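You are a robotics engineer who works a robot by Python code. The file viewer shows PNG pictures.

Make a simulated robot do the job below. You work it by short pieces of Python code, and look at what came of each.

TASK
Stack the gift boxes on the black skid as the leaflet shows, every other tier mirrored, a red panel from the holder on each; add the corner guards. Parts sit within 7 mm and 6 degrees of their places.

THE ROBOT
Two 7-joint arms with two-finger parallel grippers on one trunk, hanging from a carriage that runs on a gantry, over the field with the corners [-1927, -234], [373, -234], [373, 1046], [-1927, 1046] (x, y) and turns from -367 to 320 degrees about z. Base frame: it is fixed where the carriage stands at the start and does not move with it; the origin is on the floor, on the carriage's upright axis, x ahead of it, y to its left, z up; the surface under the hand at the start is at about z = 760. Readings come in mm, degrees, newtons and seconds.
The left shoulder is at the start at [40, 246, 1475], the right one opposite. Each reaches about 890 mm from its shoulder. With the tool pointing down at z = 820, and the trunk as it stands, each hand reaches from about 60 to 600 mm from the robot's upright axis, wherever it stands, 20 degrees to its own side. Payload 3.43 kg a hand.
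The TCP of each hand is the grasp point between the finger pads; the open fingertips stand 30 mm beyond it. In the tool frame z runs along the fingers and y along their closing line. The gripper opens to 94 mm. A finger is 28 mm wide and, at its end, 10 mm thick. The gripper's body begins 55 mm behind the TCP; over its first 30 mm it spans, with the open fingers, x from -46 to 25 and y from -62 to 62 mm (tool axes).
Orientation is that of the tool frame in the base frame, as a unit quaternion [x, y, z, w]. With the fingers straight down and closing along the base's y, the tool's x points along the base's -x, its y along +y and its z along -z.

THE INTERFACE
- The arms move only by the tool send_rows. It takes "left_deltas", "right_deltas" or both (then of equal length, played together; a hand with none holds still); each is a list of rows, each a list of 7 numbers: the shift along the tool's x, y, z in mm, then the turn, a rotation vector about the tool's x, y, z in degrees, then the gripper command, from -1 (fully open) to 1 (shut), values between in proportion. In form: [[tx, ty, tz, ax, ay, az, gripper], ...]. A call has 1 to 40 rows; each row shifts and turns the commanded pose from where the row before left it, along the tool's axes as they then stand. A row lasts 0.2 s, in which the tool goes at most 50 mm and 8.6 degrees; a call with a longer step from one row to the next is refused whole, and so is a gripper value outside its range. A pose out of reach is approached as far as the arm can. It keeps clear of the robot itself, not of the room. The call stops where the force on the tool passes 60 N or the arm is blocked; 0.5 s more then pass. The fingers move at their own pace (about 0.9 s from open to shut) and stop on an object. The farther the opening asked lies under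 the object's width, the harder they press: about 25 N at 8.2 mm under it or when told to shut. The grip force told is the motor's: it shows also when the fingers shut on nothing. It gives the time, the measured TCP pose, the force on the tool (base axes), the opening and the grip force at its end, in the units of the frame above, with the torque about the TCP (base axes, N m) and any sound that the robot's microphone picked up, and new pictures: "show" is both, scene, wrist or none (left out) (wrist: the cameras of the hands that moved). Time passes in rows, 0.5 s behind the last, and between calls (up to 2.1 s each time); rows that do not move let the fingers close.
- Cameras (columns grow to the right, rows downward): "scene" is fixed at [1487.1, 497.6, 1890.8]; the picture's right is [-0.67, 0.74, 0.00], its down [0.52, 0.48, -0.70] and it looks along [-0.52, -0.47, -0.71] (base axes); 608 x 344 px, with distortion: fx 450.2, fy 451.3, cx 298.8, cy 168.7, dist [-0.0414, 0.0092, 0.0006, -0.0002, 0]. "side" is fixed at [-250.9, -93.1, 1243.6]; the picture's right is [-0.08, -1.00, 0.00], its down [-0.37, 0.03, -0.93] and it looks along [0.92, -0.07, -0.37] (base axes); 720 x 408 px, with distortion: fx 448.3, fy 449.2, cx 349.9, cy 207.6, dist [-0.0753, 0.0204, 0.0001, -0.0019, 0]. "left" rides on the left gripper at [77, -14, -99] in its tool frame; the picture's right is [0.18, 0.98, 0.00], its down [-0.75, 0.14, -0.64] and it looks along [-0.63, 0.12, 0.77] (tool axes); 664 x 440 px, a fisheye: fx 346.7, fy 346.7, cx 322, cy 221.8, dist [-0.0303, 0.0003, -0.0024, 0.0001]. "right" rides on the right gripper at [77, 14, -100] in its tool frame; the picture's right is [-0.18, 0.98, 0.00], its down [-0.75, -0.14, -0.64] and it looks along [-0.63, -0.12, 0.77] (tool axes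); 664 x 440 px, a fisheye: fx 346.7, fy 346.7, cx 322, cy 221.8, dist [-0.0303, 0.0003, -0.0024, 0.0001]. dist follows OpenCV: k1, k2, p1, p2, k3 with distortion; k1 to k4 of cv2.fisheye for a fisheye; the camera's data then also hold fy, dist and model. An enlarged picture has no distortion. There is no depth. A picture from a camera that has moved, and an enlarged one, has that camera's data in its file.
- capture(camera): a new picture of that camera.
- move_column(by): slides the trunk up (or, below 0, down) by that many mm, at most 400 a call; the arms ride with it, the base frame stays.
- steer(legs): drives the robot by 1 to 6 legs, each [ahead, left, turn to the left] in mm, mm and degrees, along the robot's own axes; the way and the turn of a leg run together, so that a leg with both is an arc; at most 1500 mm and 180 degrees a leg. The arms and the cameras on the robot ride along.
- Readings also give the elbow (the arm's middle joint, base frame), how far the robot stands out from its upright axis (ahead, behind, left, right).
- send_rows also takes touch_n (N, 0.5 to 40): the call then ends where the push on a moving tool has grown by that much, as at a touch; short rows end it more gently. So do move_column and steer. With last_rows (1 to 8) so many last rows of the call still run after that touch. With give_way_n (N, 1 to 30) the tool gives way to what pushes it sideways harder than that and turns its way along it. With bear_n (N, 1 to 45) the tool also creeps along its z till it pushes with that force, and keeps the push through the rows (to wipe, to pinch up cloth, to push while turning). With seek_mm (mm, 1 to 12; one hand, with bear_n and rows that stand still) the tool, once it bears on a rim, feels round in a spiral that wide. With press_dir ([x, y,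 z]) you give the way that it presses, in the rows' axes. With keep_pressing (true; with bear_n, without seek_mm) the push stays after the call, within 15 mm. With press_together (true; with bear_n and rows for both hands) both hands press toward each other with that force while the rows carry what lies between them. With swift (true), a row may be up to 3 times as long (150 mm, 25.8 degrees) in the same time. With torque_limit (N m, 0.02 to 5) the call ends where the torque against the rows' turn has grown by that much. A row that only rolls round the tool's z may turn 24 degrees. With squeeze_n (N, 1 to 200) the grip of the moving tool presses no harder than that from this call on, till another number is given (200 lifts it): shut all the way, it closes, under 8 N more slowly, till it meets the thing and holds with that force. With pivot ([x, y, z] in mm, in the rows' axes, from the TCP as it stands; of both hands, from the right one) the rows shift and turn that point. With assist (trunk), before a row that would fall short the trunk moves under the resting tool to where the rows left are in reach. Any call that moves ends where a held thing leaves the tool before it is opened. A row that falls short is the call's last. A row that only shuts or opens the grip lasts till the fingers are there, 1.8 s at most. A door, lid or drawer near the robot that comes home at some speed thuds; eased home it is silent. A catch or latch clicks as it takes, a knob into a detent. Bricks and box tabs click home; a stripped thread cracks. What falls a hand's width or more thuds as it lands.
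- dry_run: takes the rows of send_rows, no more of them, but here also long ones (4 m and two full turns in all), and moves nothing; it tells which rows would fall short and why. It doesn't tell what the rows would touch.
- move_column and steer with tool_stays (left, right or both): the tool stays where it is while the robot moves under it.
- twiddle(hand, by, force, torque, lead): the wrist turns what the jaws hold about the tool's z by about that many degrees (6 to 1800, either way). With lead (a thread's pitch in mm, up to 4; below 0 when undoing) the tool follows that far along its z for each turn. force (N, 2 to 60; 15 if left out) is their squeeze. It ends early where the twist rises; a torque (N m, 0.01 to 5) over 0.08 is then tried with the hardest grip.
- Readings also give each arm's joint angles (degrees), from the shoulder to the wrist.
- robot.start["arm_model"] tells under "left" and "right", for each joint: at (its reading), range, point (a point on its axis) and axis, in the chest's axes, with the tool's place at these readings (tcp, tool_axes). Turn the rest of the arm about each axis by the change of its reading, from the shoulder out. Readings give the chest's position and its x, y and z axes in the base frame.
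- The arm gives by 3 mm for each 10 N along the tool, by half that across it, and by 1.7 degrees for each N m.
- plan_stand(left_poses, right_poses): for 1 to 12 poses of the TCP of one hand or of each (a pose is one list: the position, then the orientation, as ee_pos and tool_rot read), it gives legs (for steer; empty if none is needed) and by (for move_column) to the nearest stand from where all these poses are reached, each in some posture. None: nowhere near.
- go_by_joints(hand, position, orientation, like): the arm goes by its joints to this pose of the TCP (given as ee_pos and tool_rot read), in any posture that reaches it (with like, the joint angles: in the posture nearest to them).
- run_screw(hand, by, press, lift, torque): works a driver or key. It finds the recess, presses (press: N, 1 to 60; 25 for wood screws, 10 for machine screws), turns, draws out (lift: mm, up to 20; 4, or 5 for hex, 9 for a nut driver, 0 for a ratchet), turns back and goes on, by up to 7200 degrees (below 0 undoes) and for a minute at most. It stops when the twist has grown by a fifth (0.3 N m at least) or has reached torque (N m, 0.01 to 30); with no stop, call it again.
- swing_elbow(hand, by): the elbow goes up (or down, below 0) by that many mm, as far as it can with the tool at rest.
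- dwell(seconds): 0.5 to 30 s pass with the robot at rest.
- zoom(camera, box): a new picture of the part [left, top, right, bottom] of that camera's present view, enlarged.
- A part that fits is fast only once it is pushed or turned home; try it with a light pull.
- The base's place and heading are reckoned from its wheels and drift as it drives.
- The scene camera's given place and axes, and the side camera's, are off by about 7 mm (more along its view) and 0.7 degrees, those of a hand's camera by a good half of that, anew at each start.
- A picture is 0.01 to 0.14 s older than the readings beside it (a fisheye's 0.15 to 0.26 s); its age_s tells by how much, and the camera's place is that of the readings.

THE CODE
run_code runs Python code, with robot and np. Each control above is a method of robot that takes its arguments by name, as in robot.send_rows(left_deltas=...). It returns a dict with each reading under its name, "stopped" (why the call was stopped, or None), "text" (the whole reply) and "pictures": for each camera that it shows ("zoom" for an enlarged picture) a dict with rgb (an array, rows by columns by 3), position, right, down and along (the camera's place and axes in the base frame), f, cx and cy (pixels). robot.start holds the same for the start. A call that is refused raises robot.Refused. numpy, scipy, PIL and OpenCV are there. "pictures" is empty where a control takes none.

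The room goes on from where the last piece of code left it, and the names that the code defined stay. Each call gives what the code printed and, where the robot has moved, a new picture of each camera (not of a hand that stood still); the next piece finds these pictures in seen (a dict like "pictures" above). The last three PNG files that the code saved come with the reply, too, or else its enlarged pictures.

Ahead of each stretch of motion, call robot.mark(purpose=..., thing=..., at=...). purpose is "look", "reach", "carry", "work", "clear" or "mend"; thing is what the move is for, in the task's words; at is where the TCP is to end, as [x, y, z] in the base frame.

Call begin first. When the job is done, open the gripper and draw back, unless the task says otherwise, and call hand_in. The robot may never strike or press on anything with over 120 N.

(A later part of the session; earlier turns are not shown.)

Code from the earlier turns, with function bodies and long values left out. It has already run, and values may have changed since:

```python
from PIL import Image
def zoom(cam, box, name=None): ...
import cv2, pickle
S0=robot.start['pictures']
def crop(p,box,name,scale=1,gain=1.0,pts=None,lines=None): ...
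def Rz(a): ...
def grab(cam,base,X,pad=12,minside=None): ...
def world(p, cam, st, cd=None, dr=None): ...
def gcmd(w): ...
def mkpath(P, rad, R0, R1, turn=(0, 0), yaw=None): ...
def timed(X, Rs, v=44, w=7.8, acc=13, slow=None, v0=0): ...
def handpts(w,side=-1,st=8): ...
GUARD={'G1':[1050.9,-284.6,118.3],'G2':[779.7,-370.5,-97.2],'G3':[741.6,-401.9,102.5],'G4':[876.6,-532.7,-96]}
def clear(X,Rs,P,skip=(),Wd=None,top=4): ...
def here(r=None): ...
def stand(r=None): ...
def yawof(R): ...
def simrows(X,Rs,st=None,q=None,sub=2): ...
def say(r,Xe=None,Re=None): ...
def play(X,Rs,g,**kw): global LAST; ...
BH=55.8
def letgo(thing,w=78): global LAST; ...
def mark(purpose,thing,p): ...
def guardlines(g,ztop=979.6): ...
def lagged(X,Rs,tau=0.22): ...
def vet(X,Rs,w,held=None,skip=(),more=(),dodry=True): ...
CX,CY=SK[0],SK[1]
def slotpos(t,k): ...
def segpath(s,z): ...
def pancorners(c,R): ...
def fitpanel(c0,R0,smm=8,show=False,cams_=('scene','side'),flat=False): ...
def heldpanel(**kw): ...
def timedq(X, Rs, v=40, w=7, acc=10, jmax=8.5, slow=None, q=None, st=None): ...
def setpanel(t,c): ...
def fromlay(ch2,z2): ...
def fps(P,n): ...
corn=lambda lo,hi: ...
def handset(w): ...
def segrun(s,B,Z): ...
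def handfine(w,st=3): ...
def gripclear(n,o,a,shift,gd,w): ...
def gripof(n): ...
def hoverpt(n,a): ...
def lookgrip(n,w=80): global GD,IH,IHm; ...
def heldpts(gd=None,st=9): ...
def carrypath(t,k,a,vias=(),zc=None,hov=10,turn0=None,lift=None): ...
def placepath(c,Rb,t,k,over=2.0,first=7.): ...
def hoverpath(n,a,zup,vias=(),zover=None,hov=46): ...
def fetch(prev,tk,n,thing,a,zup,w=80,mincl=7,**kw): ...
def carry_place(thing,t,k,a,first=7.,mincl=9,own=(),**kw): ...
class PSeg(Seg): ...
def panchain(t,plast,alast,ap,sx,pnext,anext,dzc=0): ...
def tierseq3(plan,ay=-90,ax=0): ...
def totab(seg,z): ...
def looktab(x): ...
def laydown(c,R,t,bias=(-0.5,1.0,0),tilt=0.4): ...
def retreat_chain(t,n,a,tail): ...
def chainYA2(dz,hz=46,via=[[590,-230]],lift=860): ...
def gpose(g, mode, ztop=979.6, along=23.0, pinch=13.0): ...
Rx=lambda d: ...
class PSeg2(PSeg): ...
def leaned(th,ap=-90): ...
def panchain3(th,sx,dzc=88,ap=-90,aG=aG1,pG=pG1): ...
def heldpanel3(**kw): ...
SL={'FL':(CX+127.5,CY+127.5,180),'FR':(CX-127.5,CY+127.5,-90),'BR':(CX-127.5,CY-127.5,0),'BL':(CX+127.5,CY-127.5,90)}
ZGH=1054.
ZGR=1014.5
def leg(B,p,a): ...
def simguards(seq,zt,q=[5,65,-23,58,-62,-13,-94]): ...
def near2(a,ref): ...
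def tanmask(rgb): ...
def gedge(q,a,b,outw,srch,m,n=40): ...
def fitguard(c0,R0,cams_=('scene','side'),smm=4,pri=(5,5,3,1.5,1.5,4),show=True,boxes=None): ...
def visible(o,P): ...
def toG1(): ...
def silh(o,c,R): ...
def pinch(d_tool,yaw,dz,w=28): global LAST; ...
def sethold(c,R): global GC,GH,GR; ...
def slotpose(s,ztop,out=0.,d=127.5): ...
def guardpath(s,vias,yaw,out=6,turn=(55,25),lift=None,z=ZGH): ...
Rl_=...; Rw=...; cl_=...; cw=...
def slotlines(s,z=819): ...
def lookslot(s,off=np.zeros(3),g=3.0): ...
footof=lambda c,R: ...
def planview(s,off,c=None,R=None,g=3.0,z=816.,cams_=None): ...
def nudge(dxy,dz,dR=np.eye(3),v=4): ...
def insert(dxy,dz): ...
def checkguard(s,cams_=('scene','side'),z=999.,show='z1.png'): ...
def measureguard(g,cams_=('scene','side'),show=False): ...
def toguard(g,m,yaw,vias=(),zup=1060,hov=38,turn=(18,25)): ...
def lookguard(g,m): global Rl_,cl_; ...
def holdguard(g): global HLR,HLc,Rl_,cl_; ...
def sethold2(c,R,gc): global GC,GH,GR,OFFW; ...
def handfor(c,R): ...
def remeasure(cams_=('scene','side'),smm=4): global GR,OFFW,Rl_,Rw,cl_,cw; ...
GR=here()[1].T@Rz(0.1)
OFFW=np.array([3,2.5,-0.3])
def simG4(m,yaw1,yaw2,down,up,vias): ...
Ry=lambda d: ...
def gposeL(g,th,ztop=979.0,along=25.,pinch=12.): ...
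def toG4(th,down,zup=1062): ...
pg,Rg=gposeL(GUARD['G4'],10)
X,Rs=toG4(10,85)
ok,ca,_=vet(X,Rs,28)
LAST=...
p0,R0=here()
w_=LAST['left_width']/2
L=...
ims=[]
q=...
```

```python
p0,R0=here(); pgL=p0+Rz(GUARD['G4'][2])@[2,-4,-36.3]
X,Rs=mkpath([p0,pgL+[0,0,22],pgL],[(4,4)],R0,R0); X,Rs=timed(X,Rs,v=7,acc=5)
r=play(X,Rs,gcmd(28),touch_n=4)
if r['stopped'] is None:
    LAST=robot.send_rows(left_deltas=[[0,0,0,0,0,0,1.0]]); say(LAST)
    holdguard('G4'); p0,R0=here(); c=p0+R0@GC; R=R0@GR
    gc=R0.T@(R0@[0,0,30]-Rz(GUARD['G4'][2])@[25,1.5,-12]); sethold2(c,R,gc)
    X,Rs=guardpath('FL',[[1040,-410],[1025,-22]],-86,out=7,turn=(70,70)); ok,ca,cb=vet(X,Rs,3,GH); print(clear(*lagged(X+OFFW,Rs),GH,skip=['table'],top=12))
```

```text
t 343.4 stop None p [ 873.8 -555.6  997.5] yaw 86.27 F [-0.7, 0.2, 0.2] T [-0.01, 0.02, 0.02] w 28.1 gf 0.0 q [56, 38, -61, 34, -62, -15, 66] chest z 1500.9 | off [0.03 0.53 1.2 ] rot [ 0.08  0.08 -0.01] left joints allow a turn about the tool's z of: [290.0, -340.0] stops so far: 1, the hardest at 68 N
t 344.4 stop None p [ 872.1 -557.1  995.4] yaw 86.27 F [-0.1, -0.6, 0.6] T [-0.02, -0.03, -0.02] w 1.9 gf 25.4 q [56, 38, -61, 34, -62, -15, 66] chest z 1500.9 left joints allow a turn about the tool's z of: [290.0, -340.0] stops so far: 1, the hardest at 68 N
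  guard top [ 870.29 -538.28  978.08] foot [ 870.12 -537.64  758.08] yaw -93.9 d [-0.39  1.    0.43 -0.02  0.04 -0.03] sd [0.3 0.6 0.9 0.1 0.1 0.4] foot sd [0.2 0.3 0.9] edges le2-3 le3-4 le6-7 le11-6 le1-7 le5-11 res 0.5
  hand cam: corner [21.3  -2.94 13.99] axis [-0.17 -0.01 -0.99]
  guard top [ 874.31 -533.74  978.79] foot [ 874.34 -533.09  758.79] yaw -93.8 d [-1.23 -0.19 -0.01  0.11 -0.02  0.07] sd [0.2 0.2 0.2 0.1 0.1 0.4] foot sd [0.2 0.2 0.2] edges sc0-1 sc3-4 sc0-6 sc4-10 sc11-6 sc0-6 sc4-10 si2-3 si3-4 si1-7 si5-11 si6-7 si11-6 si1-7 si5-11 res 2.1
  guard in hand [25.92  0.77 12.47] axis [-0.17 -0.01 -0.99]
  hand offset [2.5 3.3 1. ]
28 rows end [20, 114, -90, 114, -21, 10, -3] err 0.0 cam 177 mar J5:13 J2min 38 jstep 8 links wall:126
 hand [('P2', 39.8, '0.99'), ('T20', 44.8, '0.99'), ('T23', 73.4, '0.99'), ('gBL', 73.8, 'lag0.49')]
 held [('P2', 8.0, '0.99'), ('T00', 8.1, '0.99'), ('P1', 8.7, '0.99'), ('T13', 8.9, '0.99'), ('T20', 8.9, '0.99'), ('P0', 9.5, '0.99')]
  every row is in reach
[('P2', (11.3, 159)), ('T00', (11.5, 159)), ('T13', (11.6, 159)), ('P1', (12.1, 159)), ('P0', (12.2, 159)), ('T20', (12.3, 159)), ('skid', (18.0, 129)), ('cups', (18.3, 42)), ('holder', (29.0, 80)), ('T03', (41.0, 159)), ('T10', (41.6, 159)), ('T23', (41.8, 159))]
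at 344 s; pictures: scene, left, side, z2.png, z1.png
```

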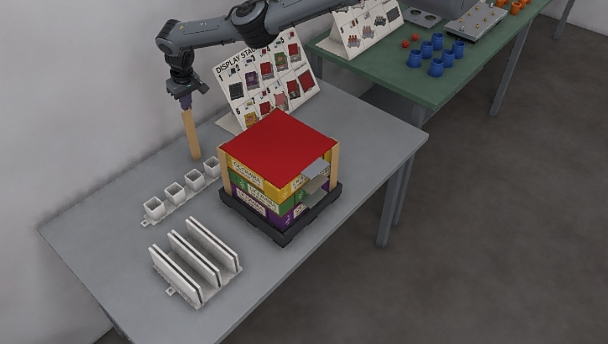

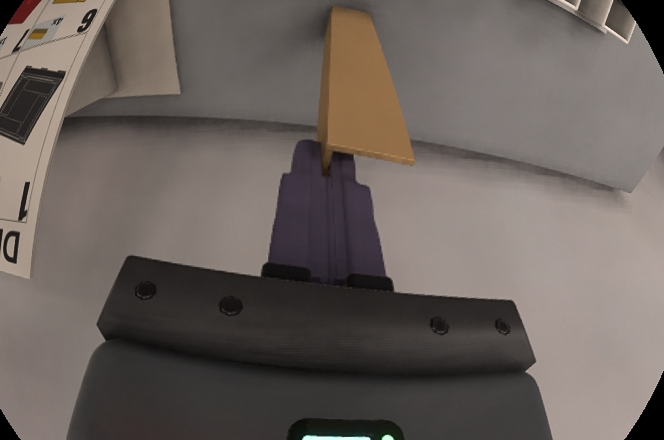

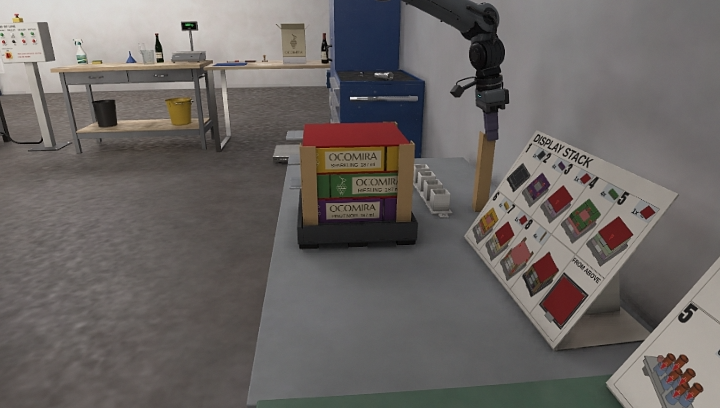

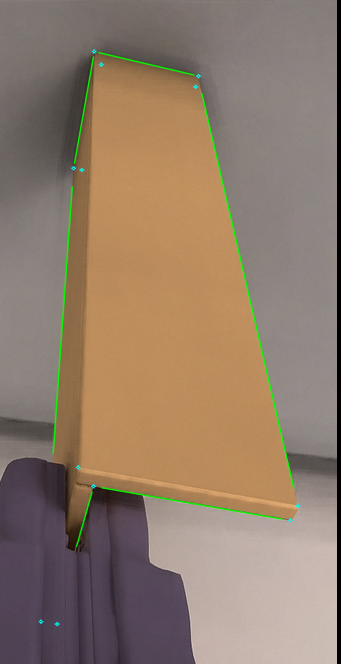

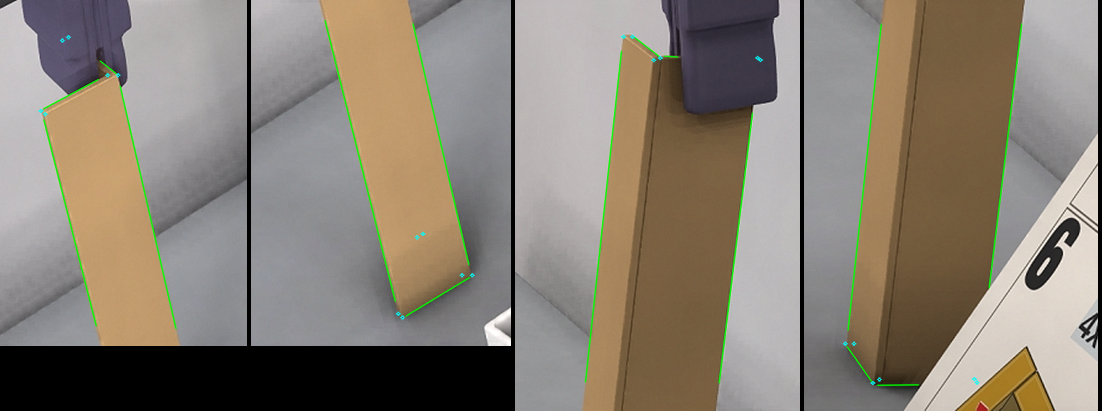

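```python
X,Rs=guardpath('FL',[[1032,-410],[1018,-20]],-86,out=7,turn=(70,70)); ok,ca,cb=vet(X,Rs,3,GH); cl=clear(*lagged(X+OFFW,Rs),GH,skip=['table'],top=16); print(cl)
dcl=dict(cl)
if ok and min(v[0] for k,v in cl)>8 and dcl.get('gBL',(99,))[0]>25 and dcl['holder'][0]>28:
    mark('carry','corner guard',handfor(*slotpose('FL',ZGR+3))[0]); r=play(X,Rs,1.0); remeasure(smm=6); planview('FL',footof(cw,Rw)-footof(cl_,Rl_),cw,Rw,cams_=('left','scene'))
```

```text
28 rows end [20, 114, -90, 114, -20, 10, -3] err 0.0 cam 177 mar J5:13 J2min 38 jstep 8 links wall:126
 hand [('P2', 39.8, '0.99'), ('T20', 44.8, '0.99'), ('gBL', 67.9, 'lag0.49'), ('T23', 73.4, '0.99')]
 held [('P2', 8.0, '0.99'), ('T00', 8.1, '0.99'), ('P1', 8.7, '0.99'), ('T13', 8.9, '0.99'), ('T20', 8.9, '0.99'), ('P0', 9.5, '0.99')]
  every row is in reach
[('P2', (11.3, 159)), ('T00', (11.5, 159)), ('T13', (11.6, 159)), ('P1', (12.1, 159)), ('P0', (12.2, 159)), ('T20', (12.3, 159)), ('skid', (18.0, 131)), ('cups', (18.3, 42)), ('holder', (36.5, 79)), ('T03', (41.0, 159)), ('T10', (41.6, 159)), ('T23', (41.8, 159)), ('gBL', (62.6, 80)), ('T12', (67.1, 84)), ('T02', (127.0, 84)), ('T22', (128.1, 84))]
t 350.4 stop None p [ 940.2  -53.3 1070. ] yaw 0.11 F [0.1, 0.5, 0.1] T [-0.01, 0.02, -0.01] w 1.8 gf 25.5 q [18, 114, -90, 114, -18, 10, -3] chest z 1499.9 | off [ 1.1   2.19 -0.67] rot [-0.21 -0.13  0.07] left joints allow a turn about the tool's z of: [180.0, -180.0] stops so far: 1, the hardest at 68 N
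  guard top [ 963.08  -49.14 1053.27] foot [963.74 -48.01 833.28] yaw -179.7 d [ 0.37 -0.72 -0.1   0.5  -0.04  0.19] sd [0.2 0.1 0.2 0.1 0.1 0.3] foot sd [0.2 0.3 0.2] edges sc2-3 sc3-4 sc1-7 sc5-11 sc6-7 sc11-6 sc1-7 sc5-11 si0-1 si5-0 si1-7 si5-11 si1-7 res 1.6
  guard top [ 957.34  -50.3  1052.67] foot [958.05 -49.58 832.68] yaw -180.0 d [-1.52  0.02  0.02  0.34 -0.06  0.04] sd [0.6 0.3 0.9 0.1 0.1 0.4] foot sd [0.3 0.2 0.9] edges le2-3 le3-4 le6-7 le11-6 le1-7 le5-11 res 0.7
  foot from centre [136.66 137.06  17.28] offset [2.9 2.6 0.9]
at 350 s; pictures: scene, left, side, z2.png, z3.png, z1.png
```

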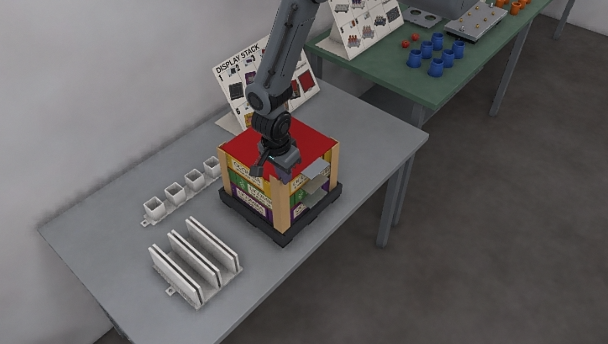

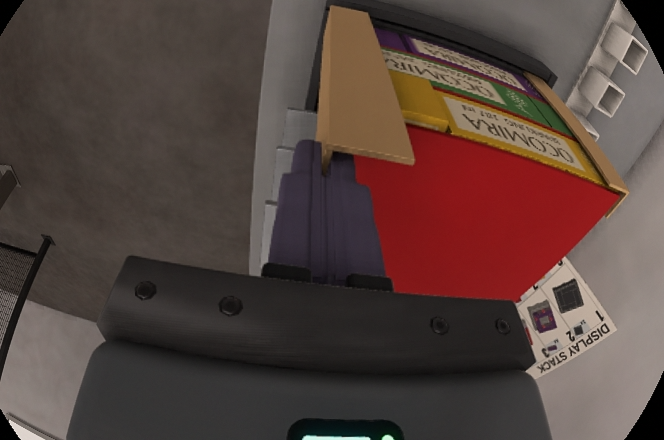

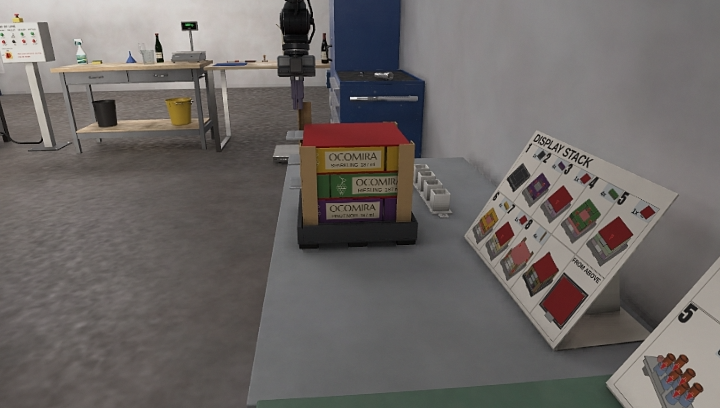

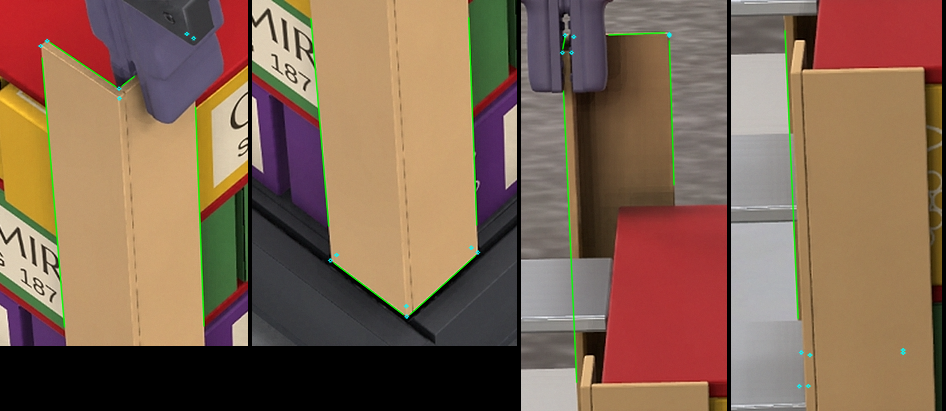

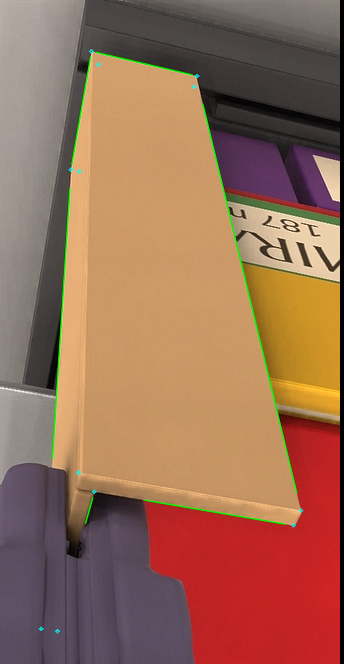

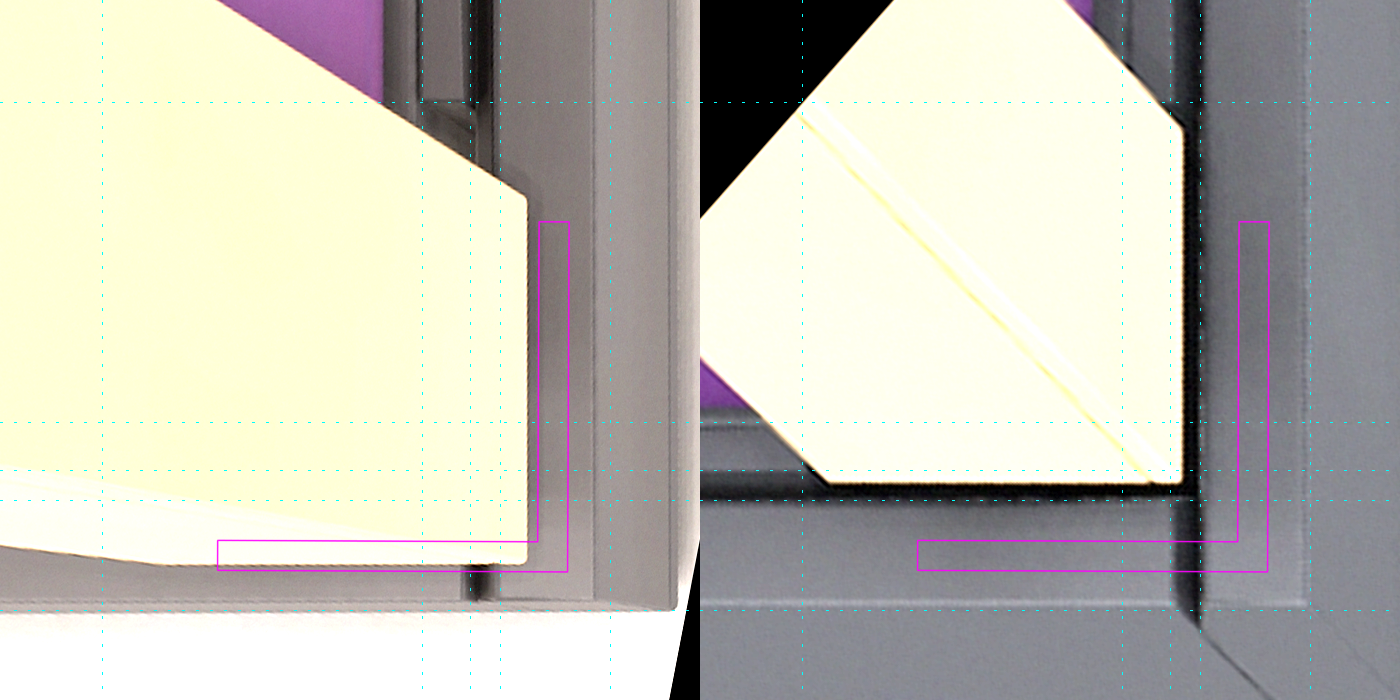

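```python
p0,R0=here(); HLc=R0.T@(cl_-p0); HLR=R0.T@Rl_
r=nudge([-9.3,-9.3],12.5,v=5); remeasure(); planview('FL',footof(cw,Rw)-footof(cl_,Rl_),cw,Rw,cams_=('left','scene'))
```

```text
t 352.0 stop None p [ 932.9  -61.9 1058.5] yaw 0.10 F [2.6, 0.2, 1.3] T [-0.05, -0.13, -0.02] w 1.8 gf 24.9 q [18, 112, -89, 114, -19, 7, -2] chest z 1499.9 | off [2.  0.7 1. ] rot [-0.11 -0.46  0.01] left joints allow a turn about the tool's z of: [180.0, -180.0] stops so far: 1, the hardest at 68 N
  guard top [ 955.02  -59.02 1042.49] foot [957.56 -57.72 822.51] yaw -179.9 d [-0.9  -1.25  0.56  0.16 -0.04 -0.11] sd [0.2 0.1 0.2 0.1 0.1 0.3] foot sd [0.2 0.2 0.2] edges sc2-3 sc3-4 sc1-7 sc5-11 sc6-7 sc11-6 sc1-7 sc5-11 si0-1 si5-0 si1-7 si4-10 res 1.0
  guard top [ 948.23  -59.33 1041.95] foot [949.74 -59.   821.95] yaw 180.0 d [-1.95 -0.4   0.64  0.01  0.25 -0.02] sd [0.6 0.4 0.9 0.1 0.1 0.4] foot sd [0.3 0.2 0.9] edges le2-3 le3-4 le6-7 le11-6 le1-7 le5-11 res 0.6
  foot from centre [130.49 127.35   6.51] offset [2.  1.3 1.4]
at 352 s; pictures: scene, left, side, z2.png, z3.png, z1.png
```

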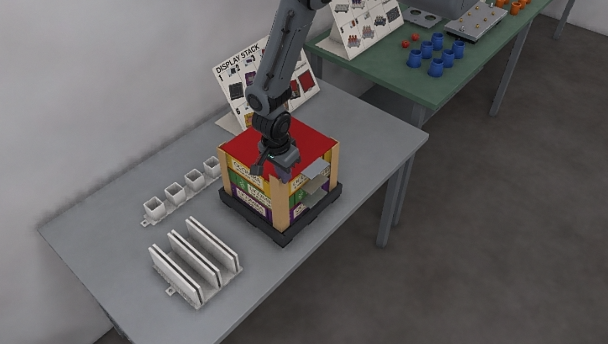

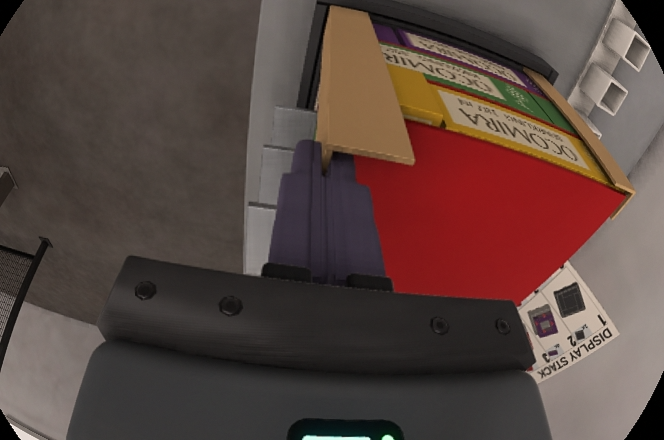

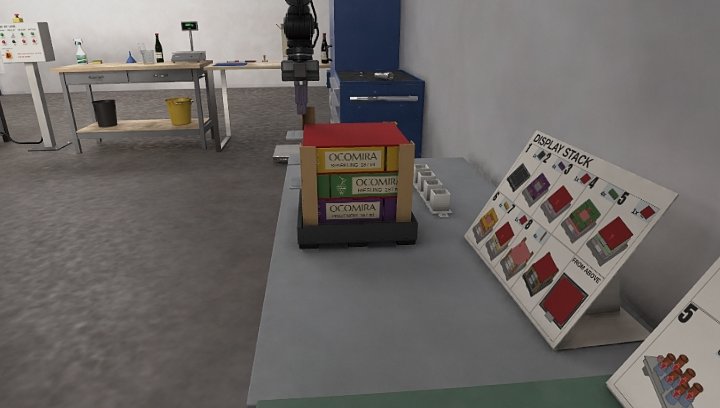

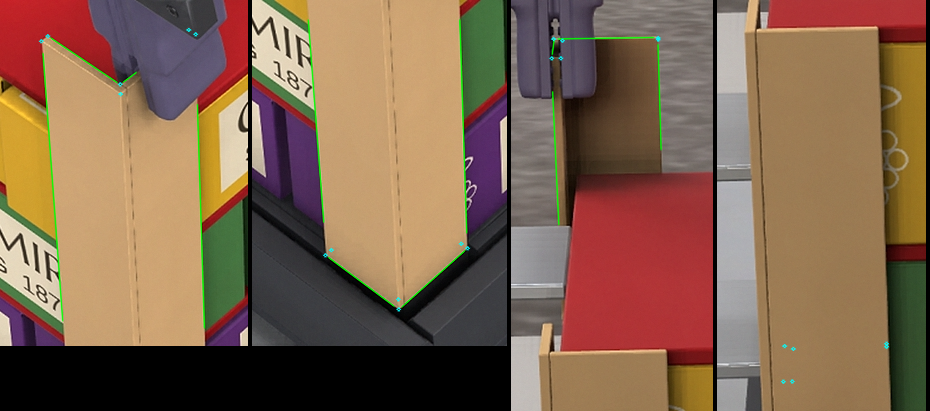

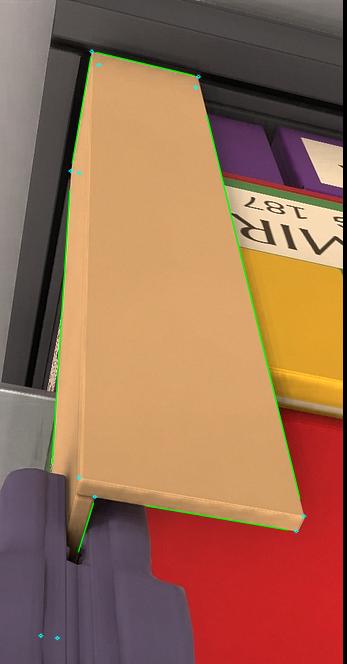

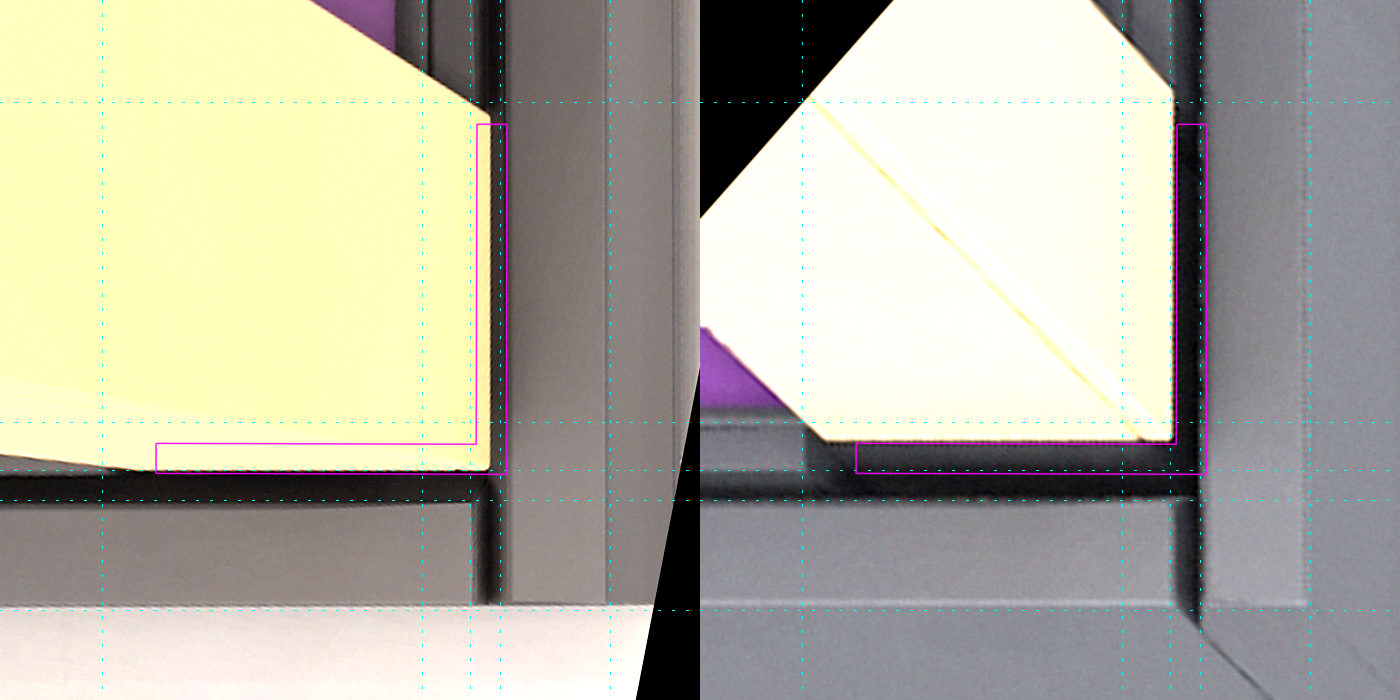

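```python
p0,R0=here()
D=[[0,0,0],[-0.8,0.1,-0.5],[-1.9,0.3,-1.8],[-2.4,0.4,-3.6],[-2.4,0.4,-5.6],[-2.4,0.4,-7.6],[-2.4,0.3,-10],[-2.4,0.1,-13],[-2.4,0,-16.5],[-2.4,0,-20],[-2.4,0,-22.5],[-2.4,0,-23.8]]
X=p0+np.array(D); Rs=np.array([R0]*len(X))
r=play(X,Rs,1.0,touch_n=6); remeasure()
if r['stopped'] is None and footof(cw,Rw)[2]<802 and np.abs(r['left_ft_force']).max()<3.5:
    letgo('corner guard',28); checkguard('FL')
```

```text
t 354.5 stop None p [ 929.4  -64.6 1034.6] yaw 0.11 F [1.0, -0.1, -0.6] T [0.05, -0.16, 0.01] w 1.8 gf 25.4 q [17, 108, -90, 111, -18, 6, -2] chest z 1499.9 | off [-1.1 -2.7 -0.1] rot [ 0.11  0.23 -0.01] left joints allow a turn about the tool's z of: [170.0, -180.0] stops so far: 1, the hardest at 68 N
  guard top [ 951.85  -58.99 1017.18] foot [952.95 -58.21 797.19] yaw -180.0 d [ 0.4   2.69 -1.33 -0.25  0.15 -0.1 ] sd [0.3 0.2 0.2 0.3 0.3 0.5] foot sd [1.1 1.2 0.2] edges sc2-3 sc3-4 sc1-7 sc5-11 sc1-7 sc5-11 si0-1 si5-0 si1-7 res 1.1
  guard top [ 947.71  -59.08 1016.69] foot [949.4  -58.96 796.7 ] yaw -180.0 d [ 1.11  2.52 -0.65 -0.16 -0.03 -0.  ] sd [1.4 0.5 1.8 0.2 0.5 0.7] foot sd [2.4 0.7 1.8] edges le2-3 le3-4 le1-7 res 0.8
  foot from centre [125.88 126.86 -18.81] offset [2.4 4.  0.1]
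t 355.5 stop None p [ 929.2  -64.6 1034.6] yaw 0.11 F [0.5, 0.0, 0.5] T [-0.01, 0.01, 0.01] w 27.8 gf 0.0 q [17, 108, -90, 111, -18, 6, -2] chest z 1499.9 left joints allow a turn about the tool's z of: [170.0, -180.0] stops so far: 1, the hardest at 68 N
  guard top [952.84 -58.5  998.97] foot [951.89 -59.44 778.97] yaw -179.7 d [-0.43  0.37 -0.03 -0.24  0.25  0.27] sd [0.2 0.2 0.2 0.4 0.4 0.4] foot sd [1.5 1.5 0.2] edges sc2-3 sc3-4 sc1-7 sc5-11 sc1-7 sc5-11 si0-1 si5-0 si1-7 res 1.0
FL top [125.8 126.6 999. ] foot [124.8 125.6 779. ] lean 0.35 yaw 0.3
at 356 s; pictures: scene, left, side, z2.png, z3.png, z1.png
```

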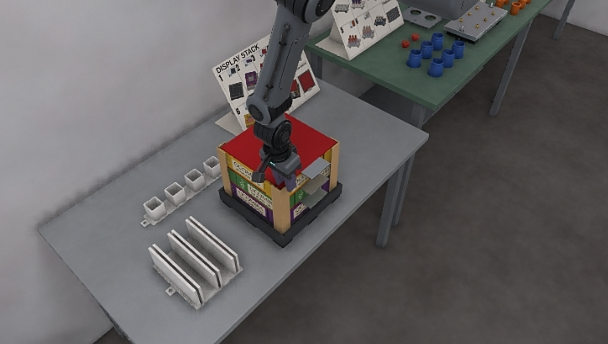

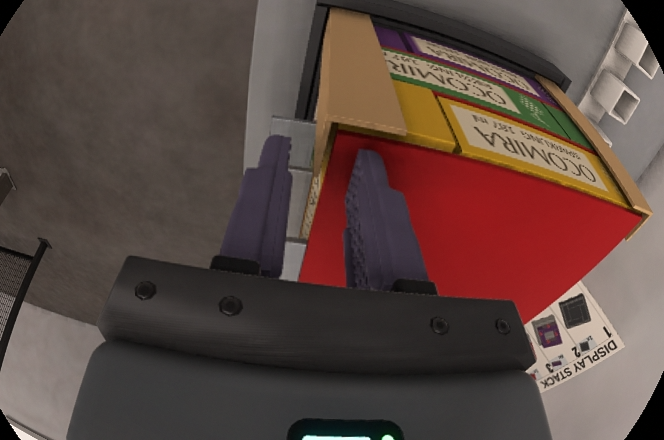

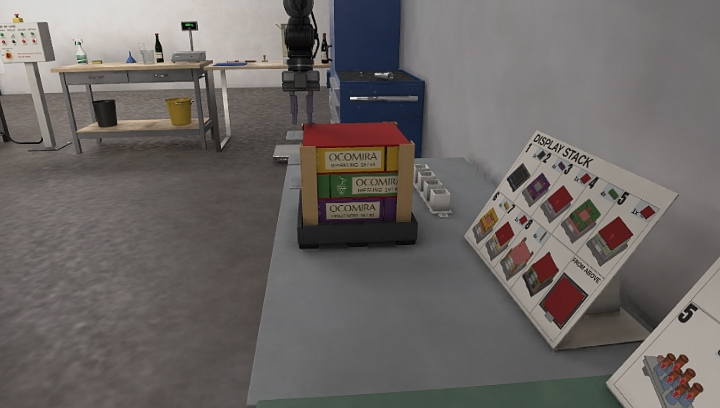

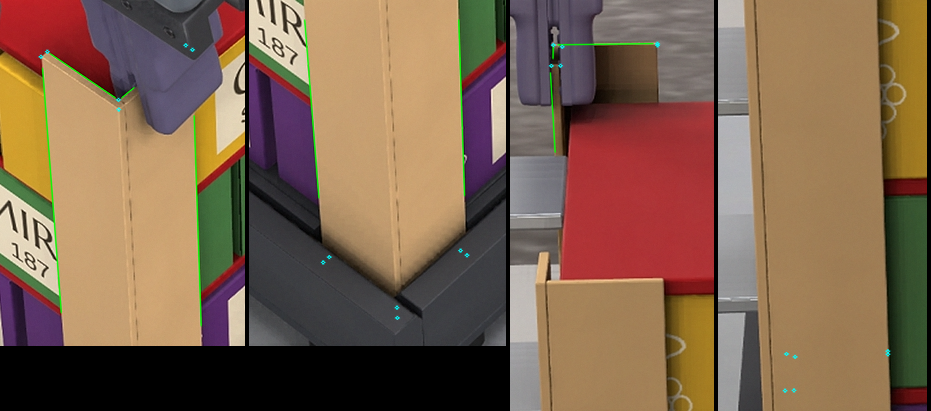

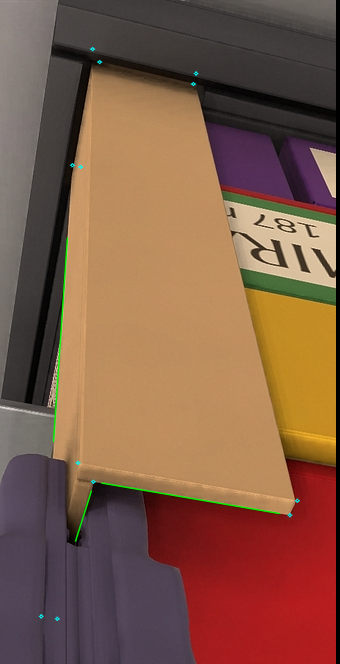

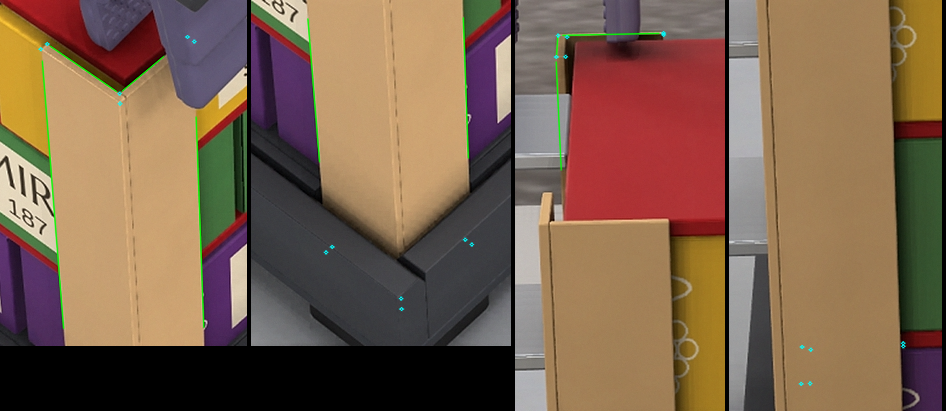

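```python
p0,R0=here(); pe=p0+[20,130,110]
X,Rs=mkpath([p0,p0+[0,0,55],pe],[(35,45)],R0,R0); X,Rs=timedq(X,Rs,v=36,acc=10,slow=(8,14,0,30)); ok,ca,_=vet(X,Rs,28)
if ok:
    n=len(X)-1; g=np.interp(np.arange(n),[2,n-2],[gcmd(28),-1]); mark('clear','corner guard',pe); r=play(X,Rs,g)
    for s in SL: checkguard(s,show=False)
    c,R=fitpanel(np.array([CX-1,CY+1,996.3]),np.eye(3),smm=3); print(c-[CX,CY,0])
    a=zoom('scene',[195,100,365,255]); Image.fromarray(np.clip(cv2.resize(a['rgb'],None,fx=1.6,fy=1.6,interpolation=cv2.INTER_CUBIC)*1.3,0,255).astype(np.uint8)).save('z1.png')
    a=zoom('side',[270,110,445,255]); Image.fromarray(np.clip(cv2.resize(a['rgb'],None,fx=1.4,fy=1.4,interpolation=cv2.INTER_CUBIC)*1.4,0,255).astype(np.uint8)).save('z2.png')
    a=zoom('side',[460,125,690,355]); Image.fromarray(np.clip(cv2.resize(a['rgb'],None,fx=1.6,fy=1.6,interpolation=cv2.INTER_CUBIC)*1.3,0,255).astype(np.uint8)).save('z3.png')
```

```text
9 rows end [17, 130, -106, 119, -6, 18, -14] err 0.0 cam 184 mar J2:17 J2min 108 jstep 5 links gFL:165
 hand [('P2', 3.7, '0.00'), ('T20', 8.7, '0.00'), ('gFL', 8.9, '0.00'), ('T23', 37.5, '0.00')]
  every row is in reach
t 357.8 stop None p [ 949.8   67.2 1143.3] yaw -0.00 F [0.8, 0.4, -0.7] T [-0.02, 0.01, 0.01] w 94.1 gf 0.0 q [18, 129, -107, 118, -6, 18, -15] chest z 1503.6 | off [ 0.63  1.8  -1.3 ] rot [-0.01  0.11 -0.11] left joints allow a turn about the tool's z of: [170.0, -200.0] stops so far: 1, the hardest at 68 N
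  guard top [952.95 -58.43 999.05] foot [951.99 -59.37 779.05] yaw -179.8 d [-0.33  0.44  0.05 -0.24  0.25  0.21] sd [0.2 0.2 0.2 0.4 0.4 0.4] foot sd [1.3 1.4 0.2] edges sc2-3 sc3-4 sc1-7 sc5-11 sc1-7 sc5-11 si0-1 si5-0 si1-7 res 1.3
FL top [125.9 126.6 999. ] foot [124.9 125.7 779.1] lean 0.35 yaw 0.2
  guard top [700.78 -58.56 999.27] foot [700.57 -58.53 779.27] yaw -90.3 d [-0.09  0.31  0.27  0.01  0.06 -0.25] sd [0.3 0.1 0.1 0.1 0.2 0.4] foot sd [0.7 0.2 0.1] edges sc0-1 sc3-4 sc0-6 sc0-6 sc4-10 si2-3 si5-0 si0-6 si2-8 si0-6 si2-8 res 0.7
FR top [-126.3  126.5  999.3] foot [-126.5  126.5  779.3] lean 0.06 yaw -0.3
  guard top [ 700.9  -311.61  999.29] foot [ 702.28 -311.89  779.3 ] yaw 0.5 d [ 0.02 -0.34  0.29 -0.07 -0.36  0.52] sd [0.4 0.2 0.2 0.2 0.7 0.7] foot sd [2.8 0.6 0.2] edges sc0-1 sc5-0 si0-1 si3-4 si0-6 si4-10 si0-6 si4-10 res 1.3
BR top [-126.2 -126.5  999.3] foot [-124.8 -126.8  779.3] lean 0.37 yaw 0.5
  guard top [ 952.7  -312.04  999.26] foot [ 952.11 -312.66  779.26] yaw 89.3 d [-0.57 -0.77  0.26 -0.16  0.15 -0.69] sd [0.2 0.3 0.2 0.4 0.3 0.3] foot sd [1.  1.5 0.2] edges sc2-3 sc5-0 sc0-6 sc2-8 sc0-6 sc2-8 si0-1 si5-0 res 0.8
BL top [ 125.6 -127.   999.3] foot [ 125.  -127.6  779.3] lean 0.22 yaw -0.7
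  panel [ 824.72 -183.97  996.61] d [-1.36  0.1   0.31 -0.05  0.06  0.17] sd [0.2 0.2 0.1 0.1 0.1 0.1] edges [('sc', 1.0), ('sc', 0.1), ('sc', 0.9), ('si', 1.0), ('si', 0.8), ('si', 0.6), ('si', 1.0)] res 2.4
[ -2.36   1.1  996.61]
at 358 s; pictures: scene, left, side, z1.png, z2.png, z3.png
```

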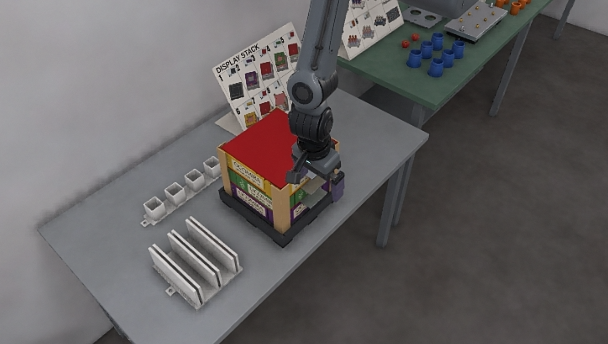

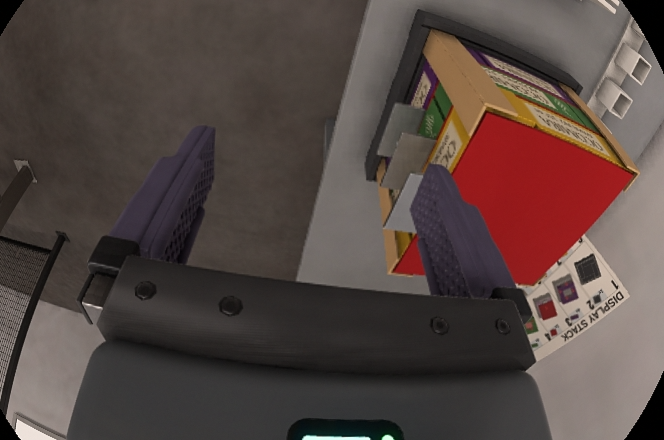

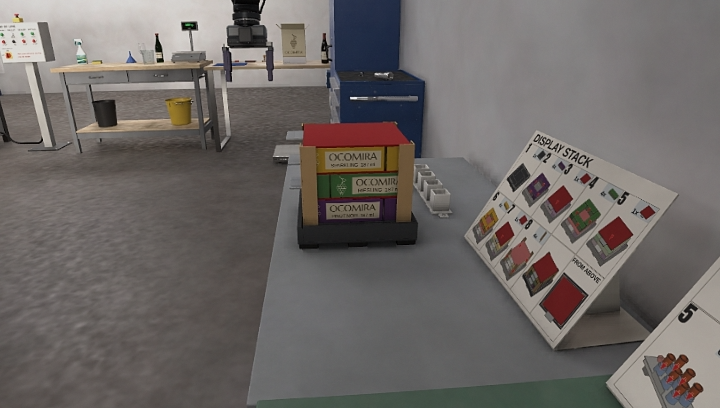

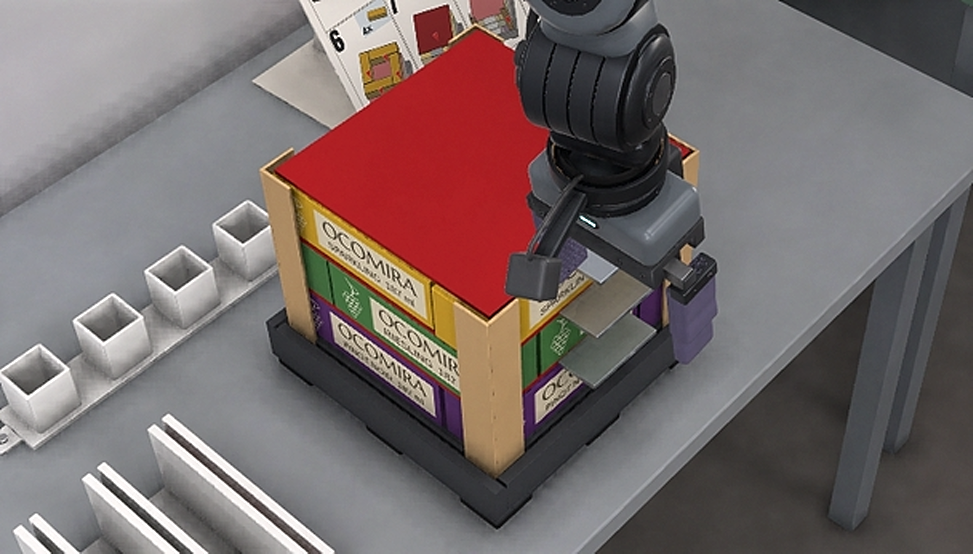

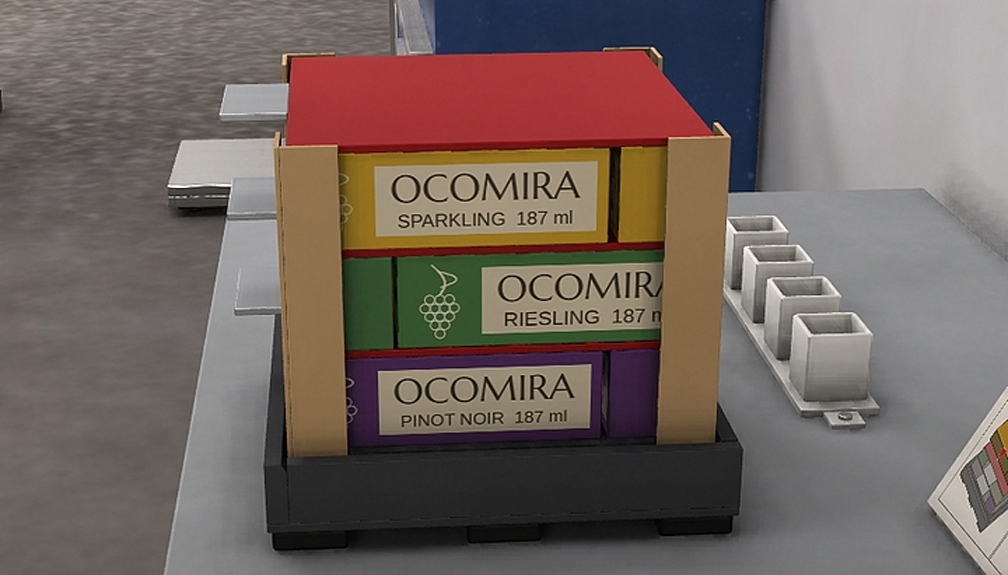

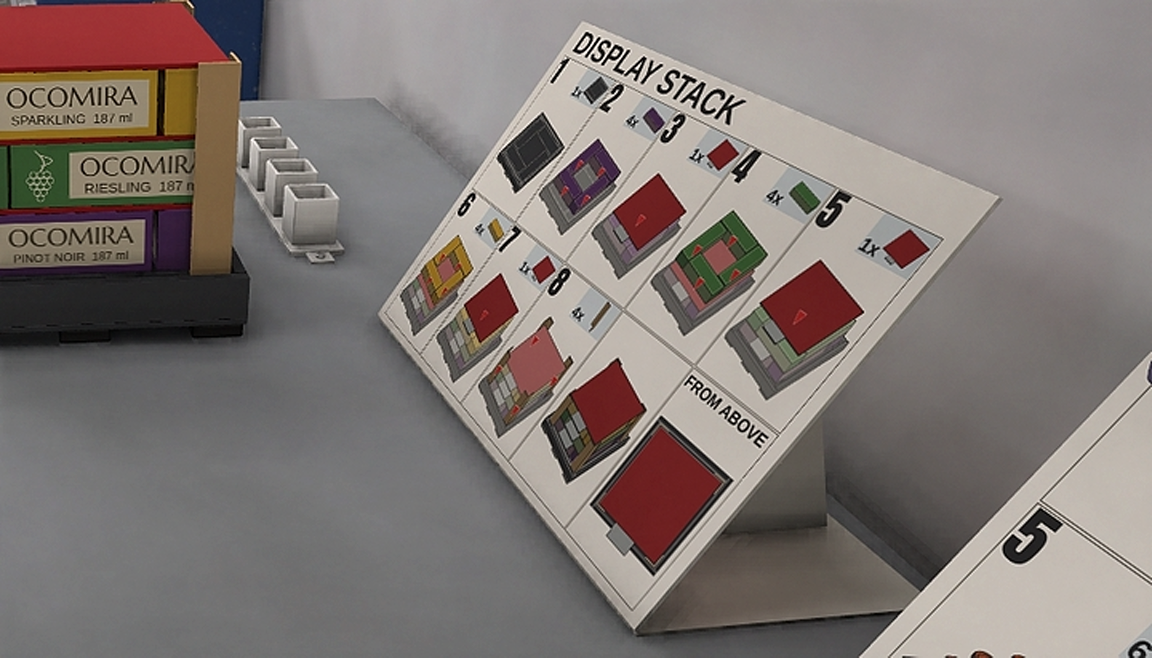

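```python
def facelines(cam):
    L=[]
    for t in range(3):
        for k in range(4):
            q=slotpos(t,k); R=Rz(90*k); C=q+np.array([[sx*90,sy*27.8,0] for sx,sy in((1,1),(-1,1),(-1,-1),(1,-1))])@R.T
            for i in range(4):
                a,b=C[i],C[(i+1)%4]; m=(a+b)/2-[CX,CY,0]
                if (cam=='side' and m[0]<-115) or (cam=='scene' and m[0]>115): L.append(np.array([a,b,b+[0,0,BH],a+[0,0,BH],a]))
    return L
P=np.array([[CX+sx*135,CY+sy*135,z] for sx in(1,-1) for sy in(1,-1) for z in(810,1005)])
for cam,nm in(('side','z1.png'),('scene','z2.png')):
    Pc=P[P[:,0]<CX] if cam=='side' else P[P[:,0]>CX]
    q=world(grab(cam,world(S0[cam],cam,0),Pc,pad=2),cam,0); H,Wd_=q['rgb'].shape[:2]; crop(q,[0,0,Wd_,H],nm,1.8,1.3,lines=facelines(cam))
a=zoom('side',[545,225,615,300]); Image.fromarray(np.clip(cv2.resize(a['rgb'],None,fx=1.7,fy=1.7,interpolation=cv2.INTER_CUBIC)*1.5,0,255).astype(np.uint8)).save('z3.png')
print(LAST['left_width'],LAST['right_width'],clear(np.array([here()[0]]),np.array([here()[1]]),handpts(94)))
```

```text
94.1 94.0 [('table', (1000000000.0, 0)), ('wall', (1000000000.0, 0)), ('green', (1000000000.0, 0)), ('skid', (1000000000.0, 0))]
at 358 s; pictures: z1.png, z2.png, z3.png
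```

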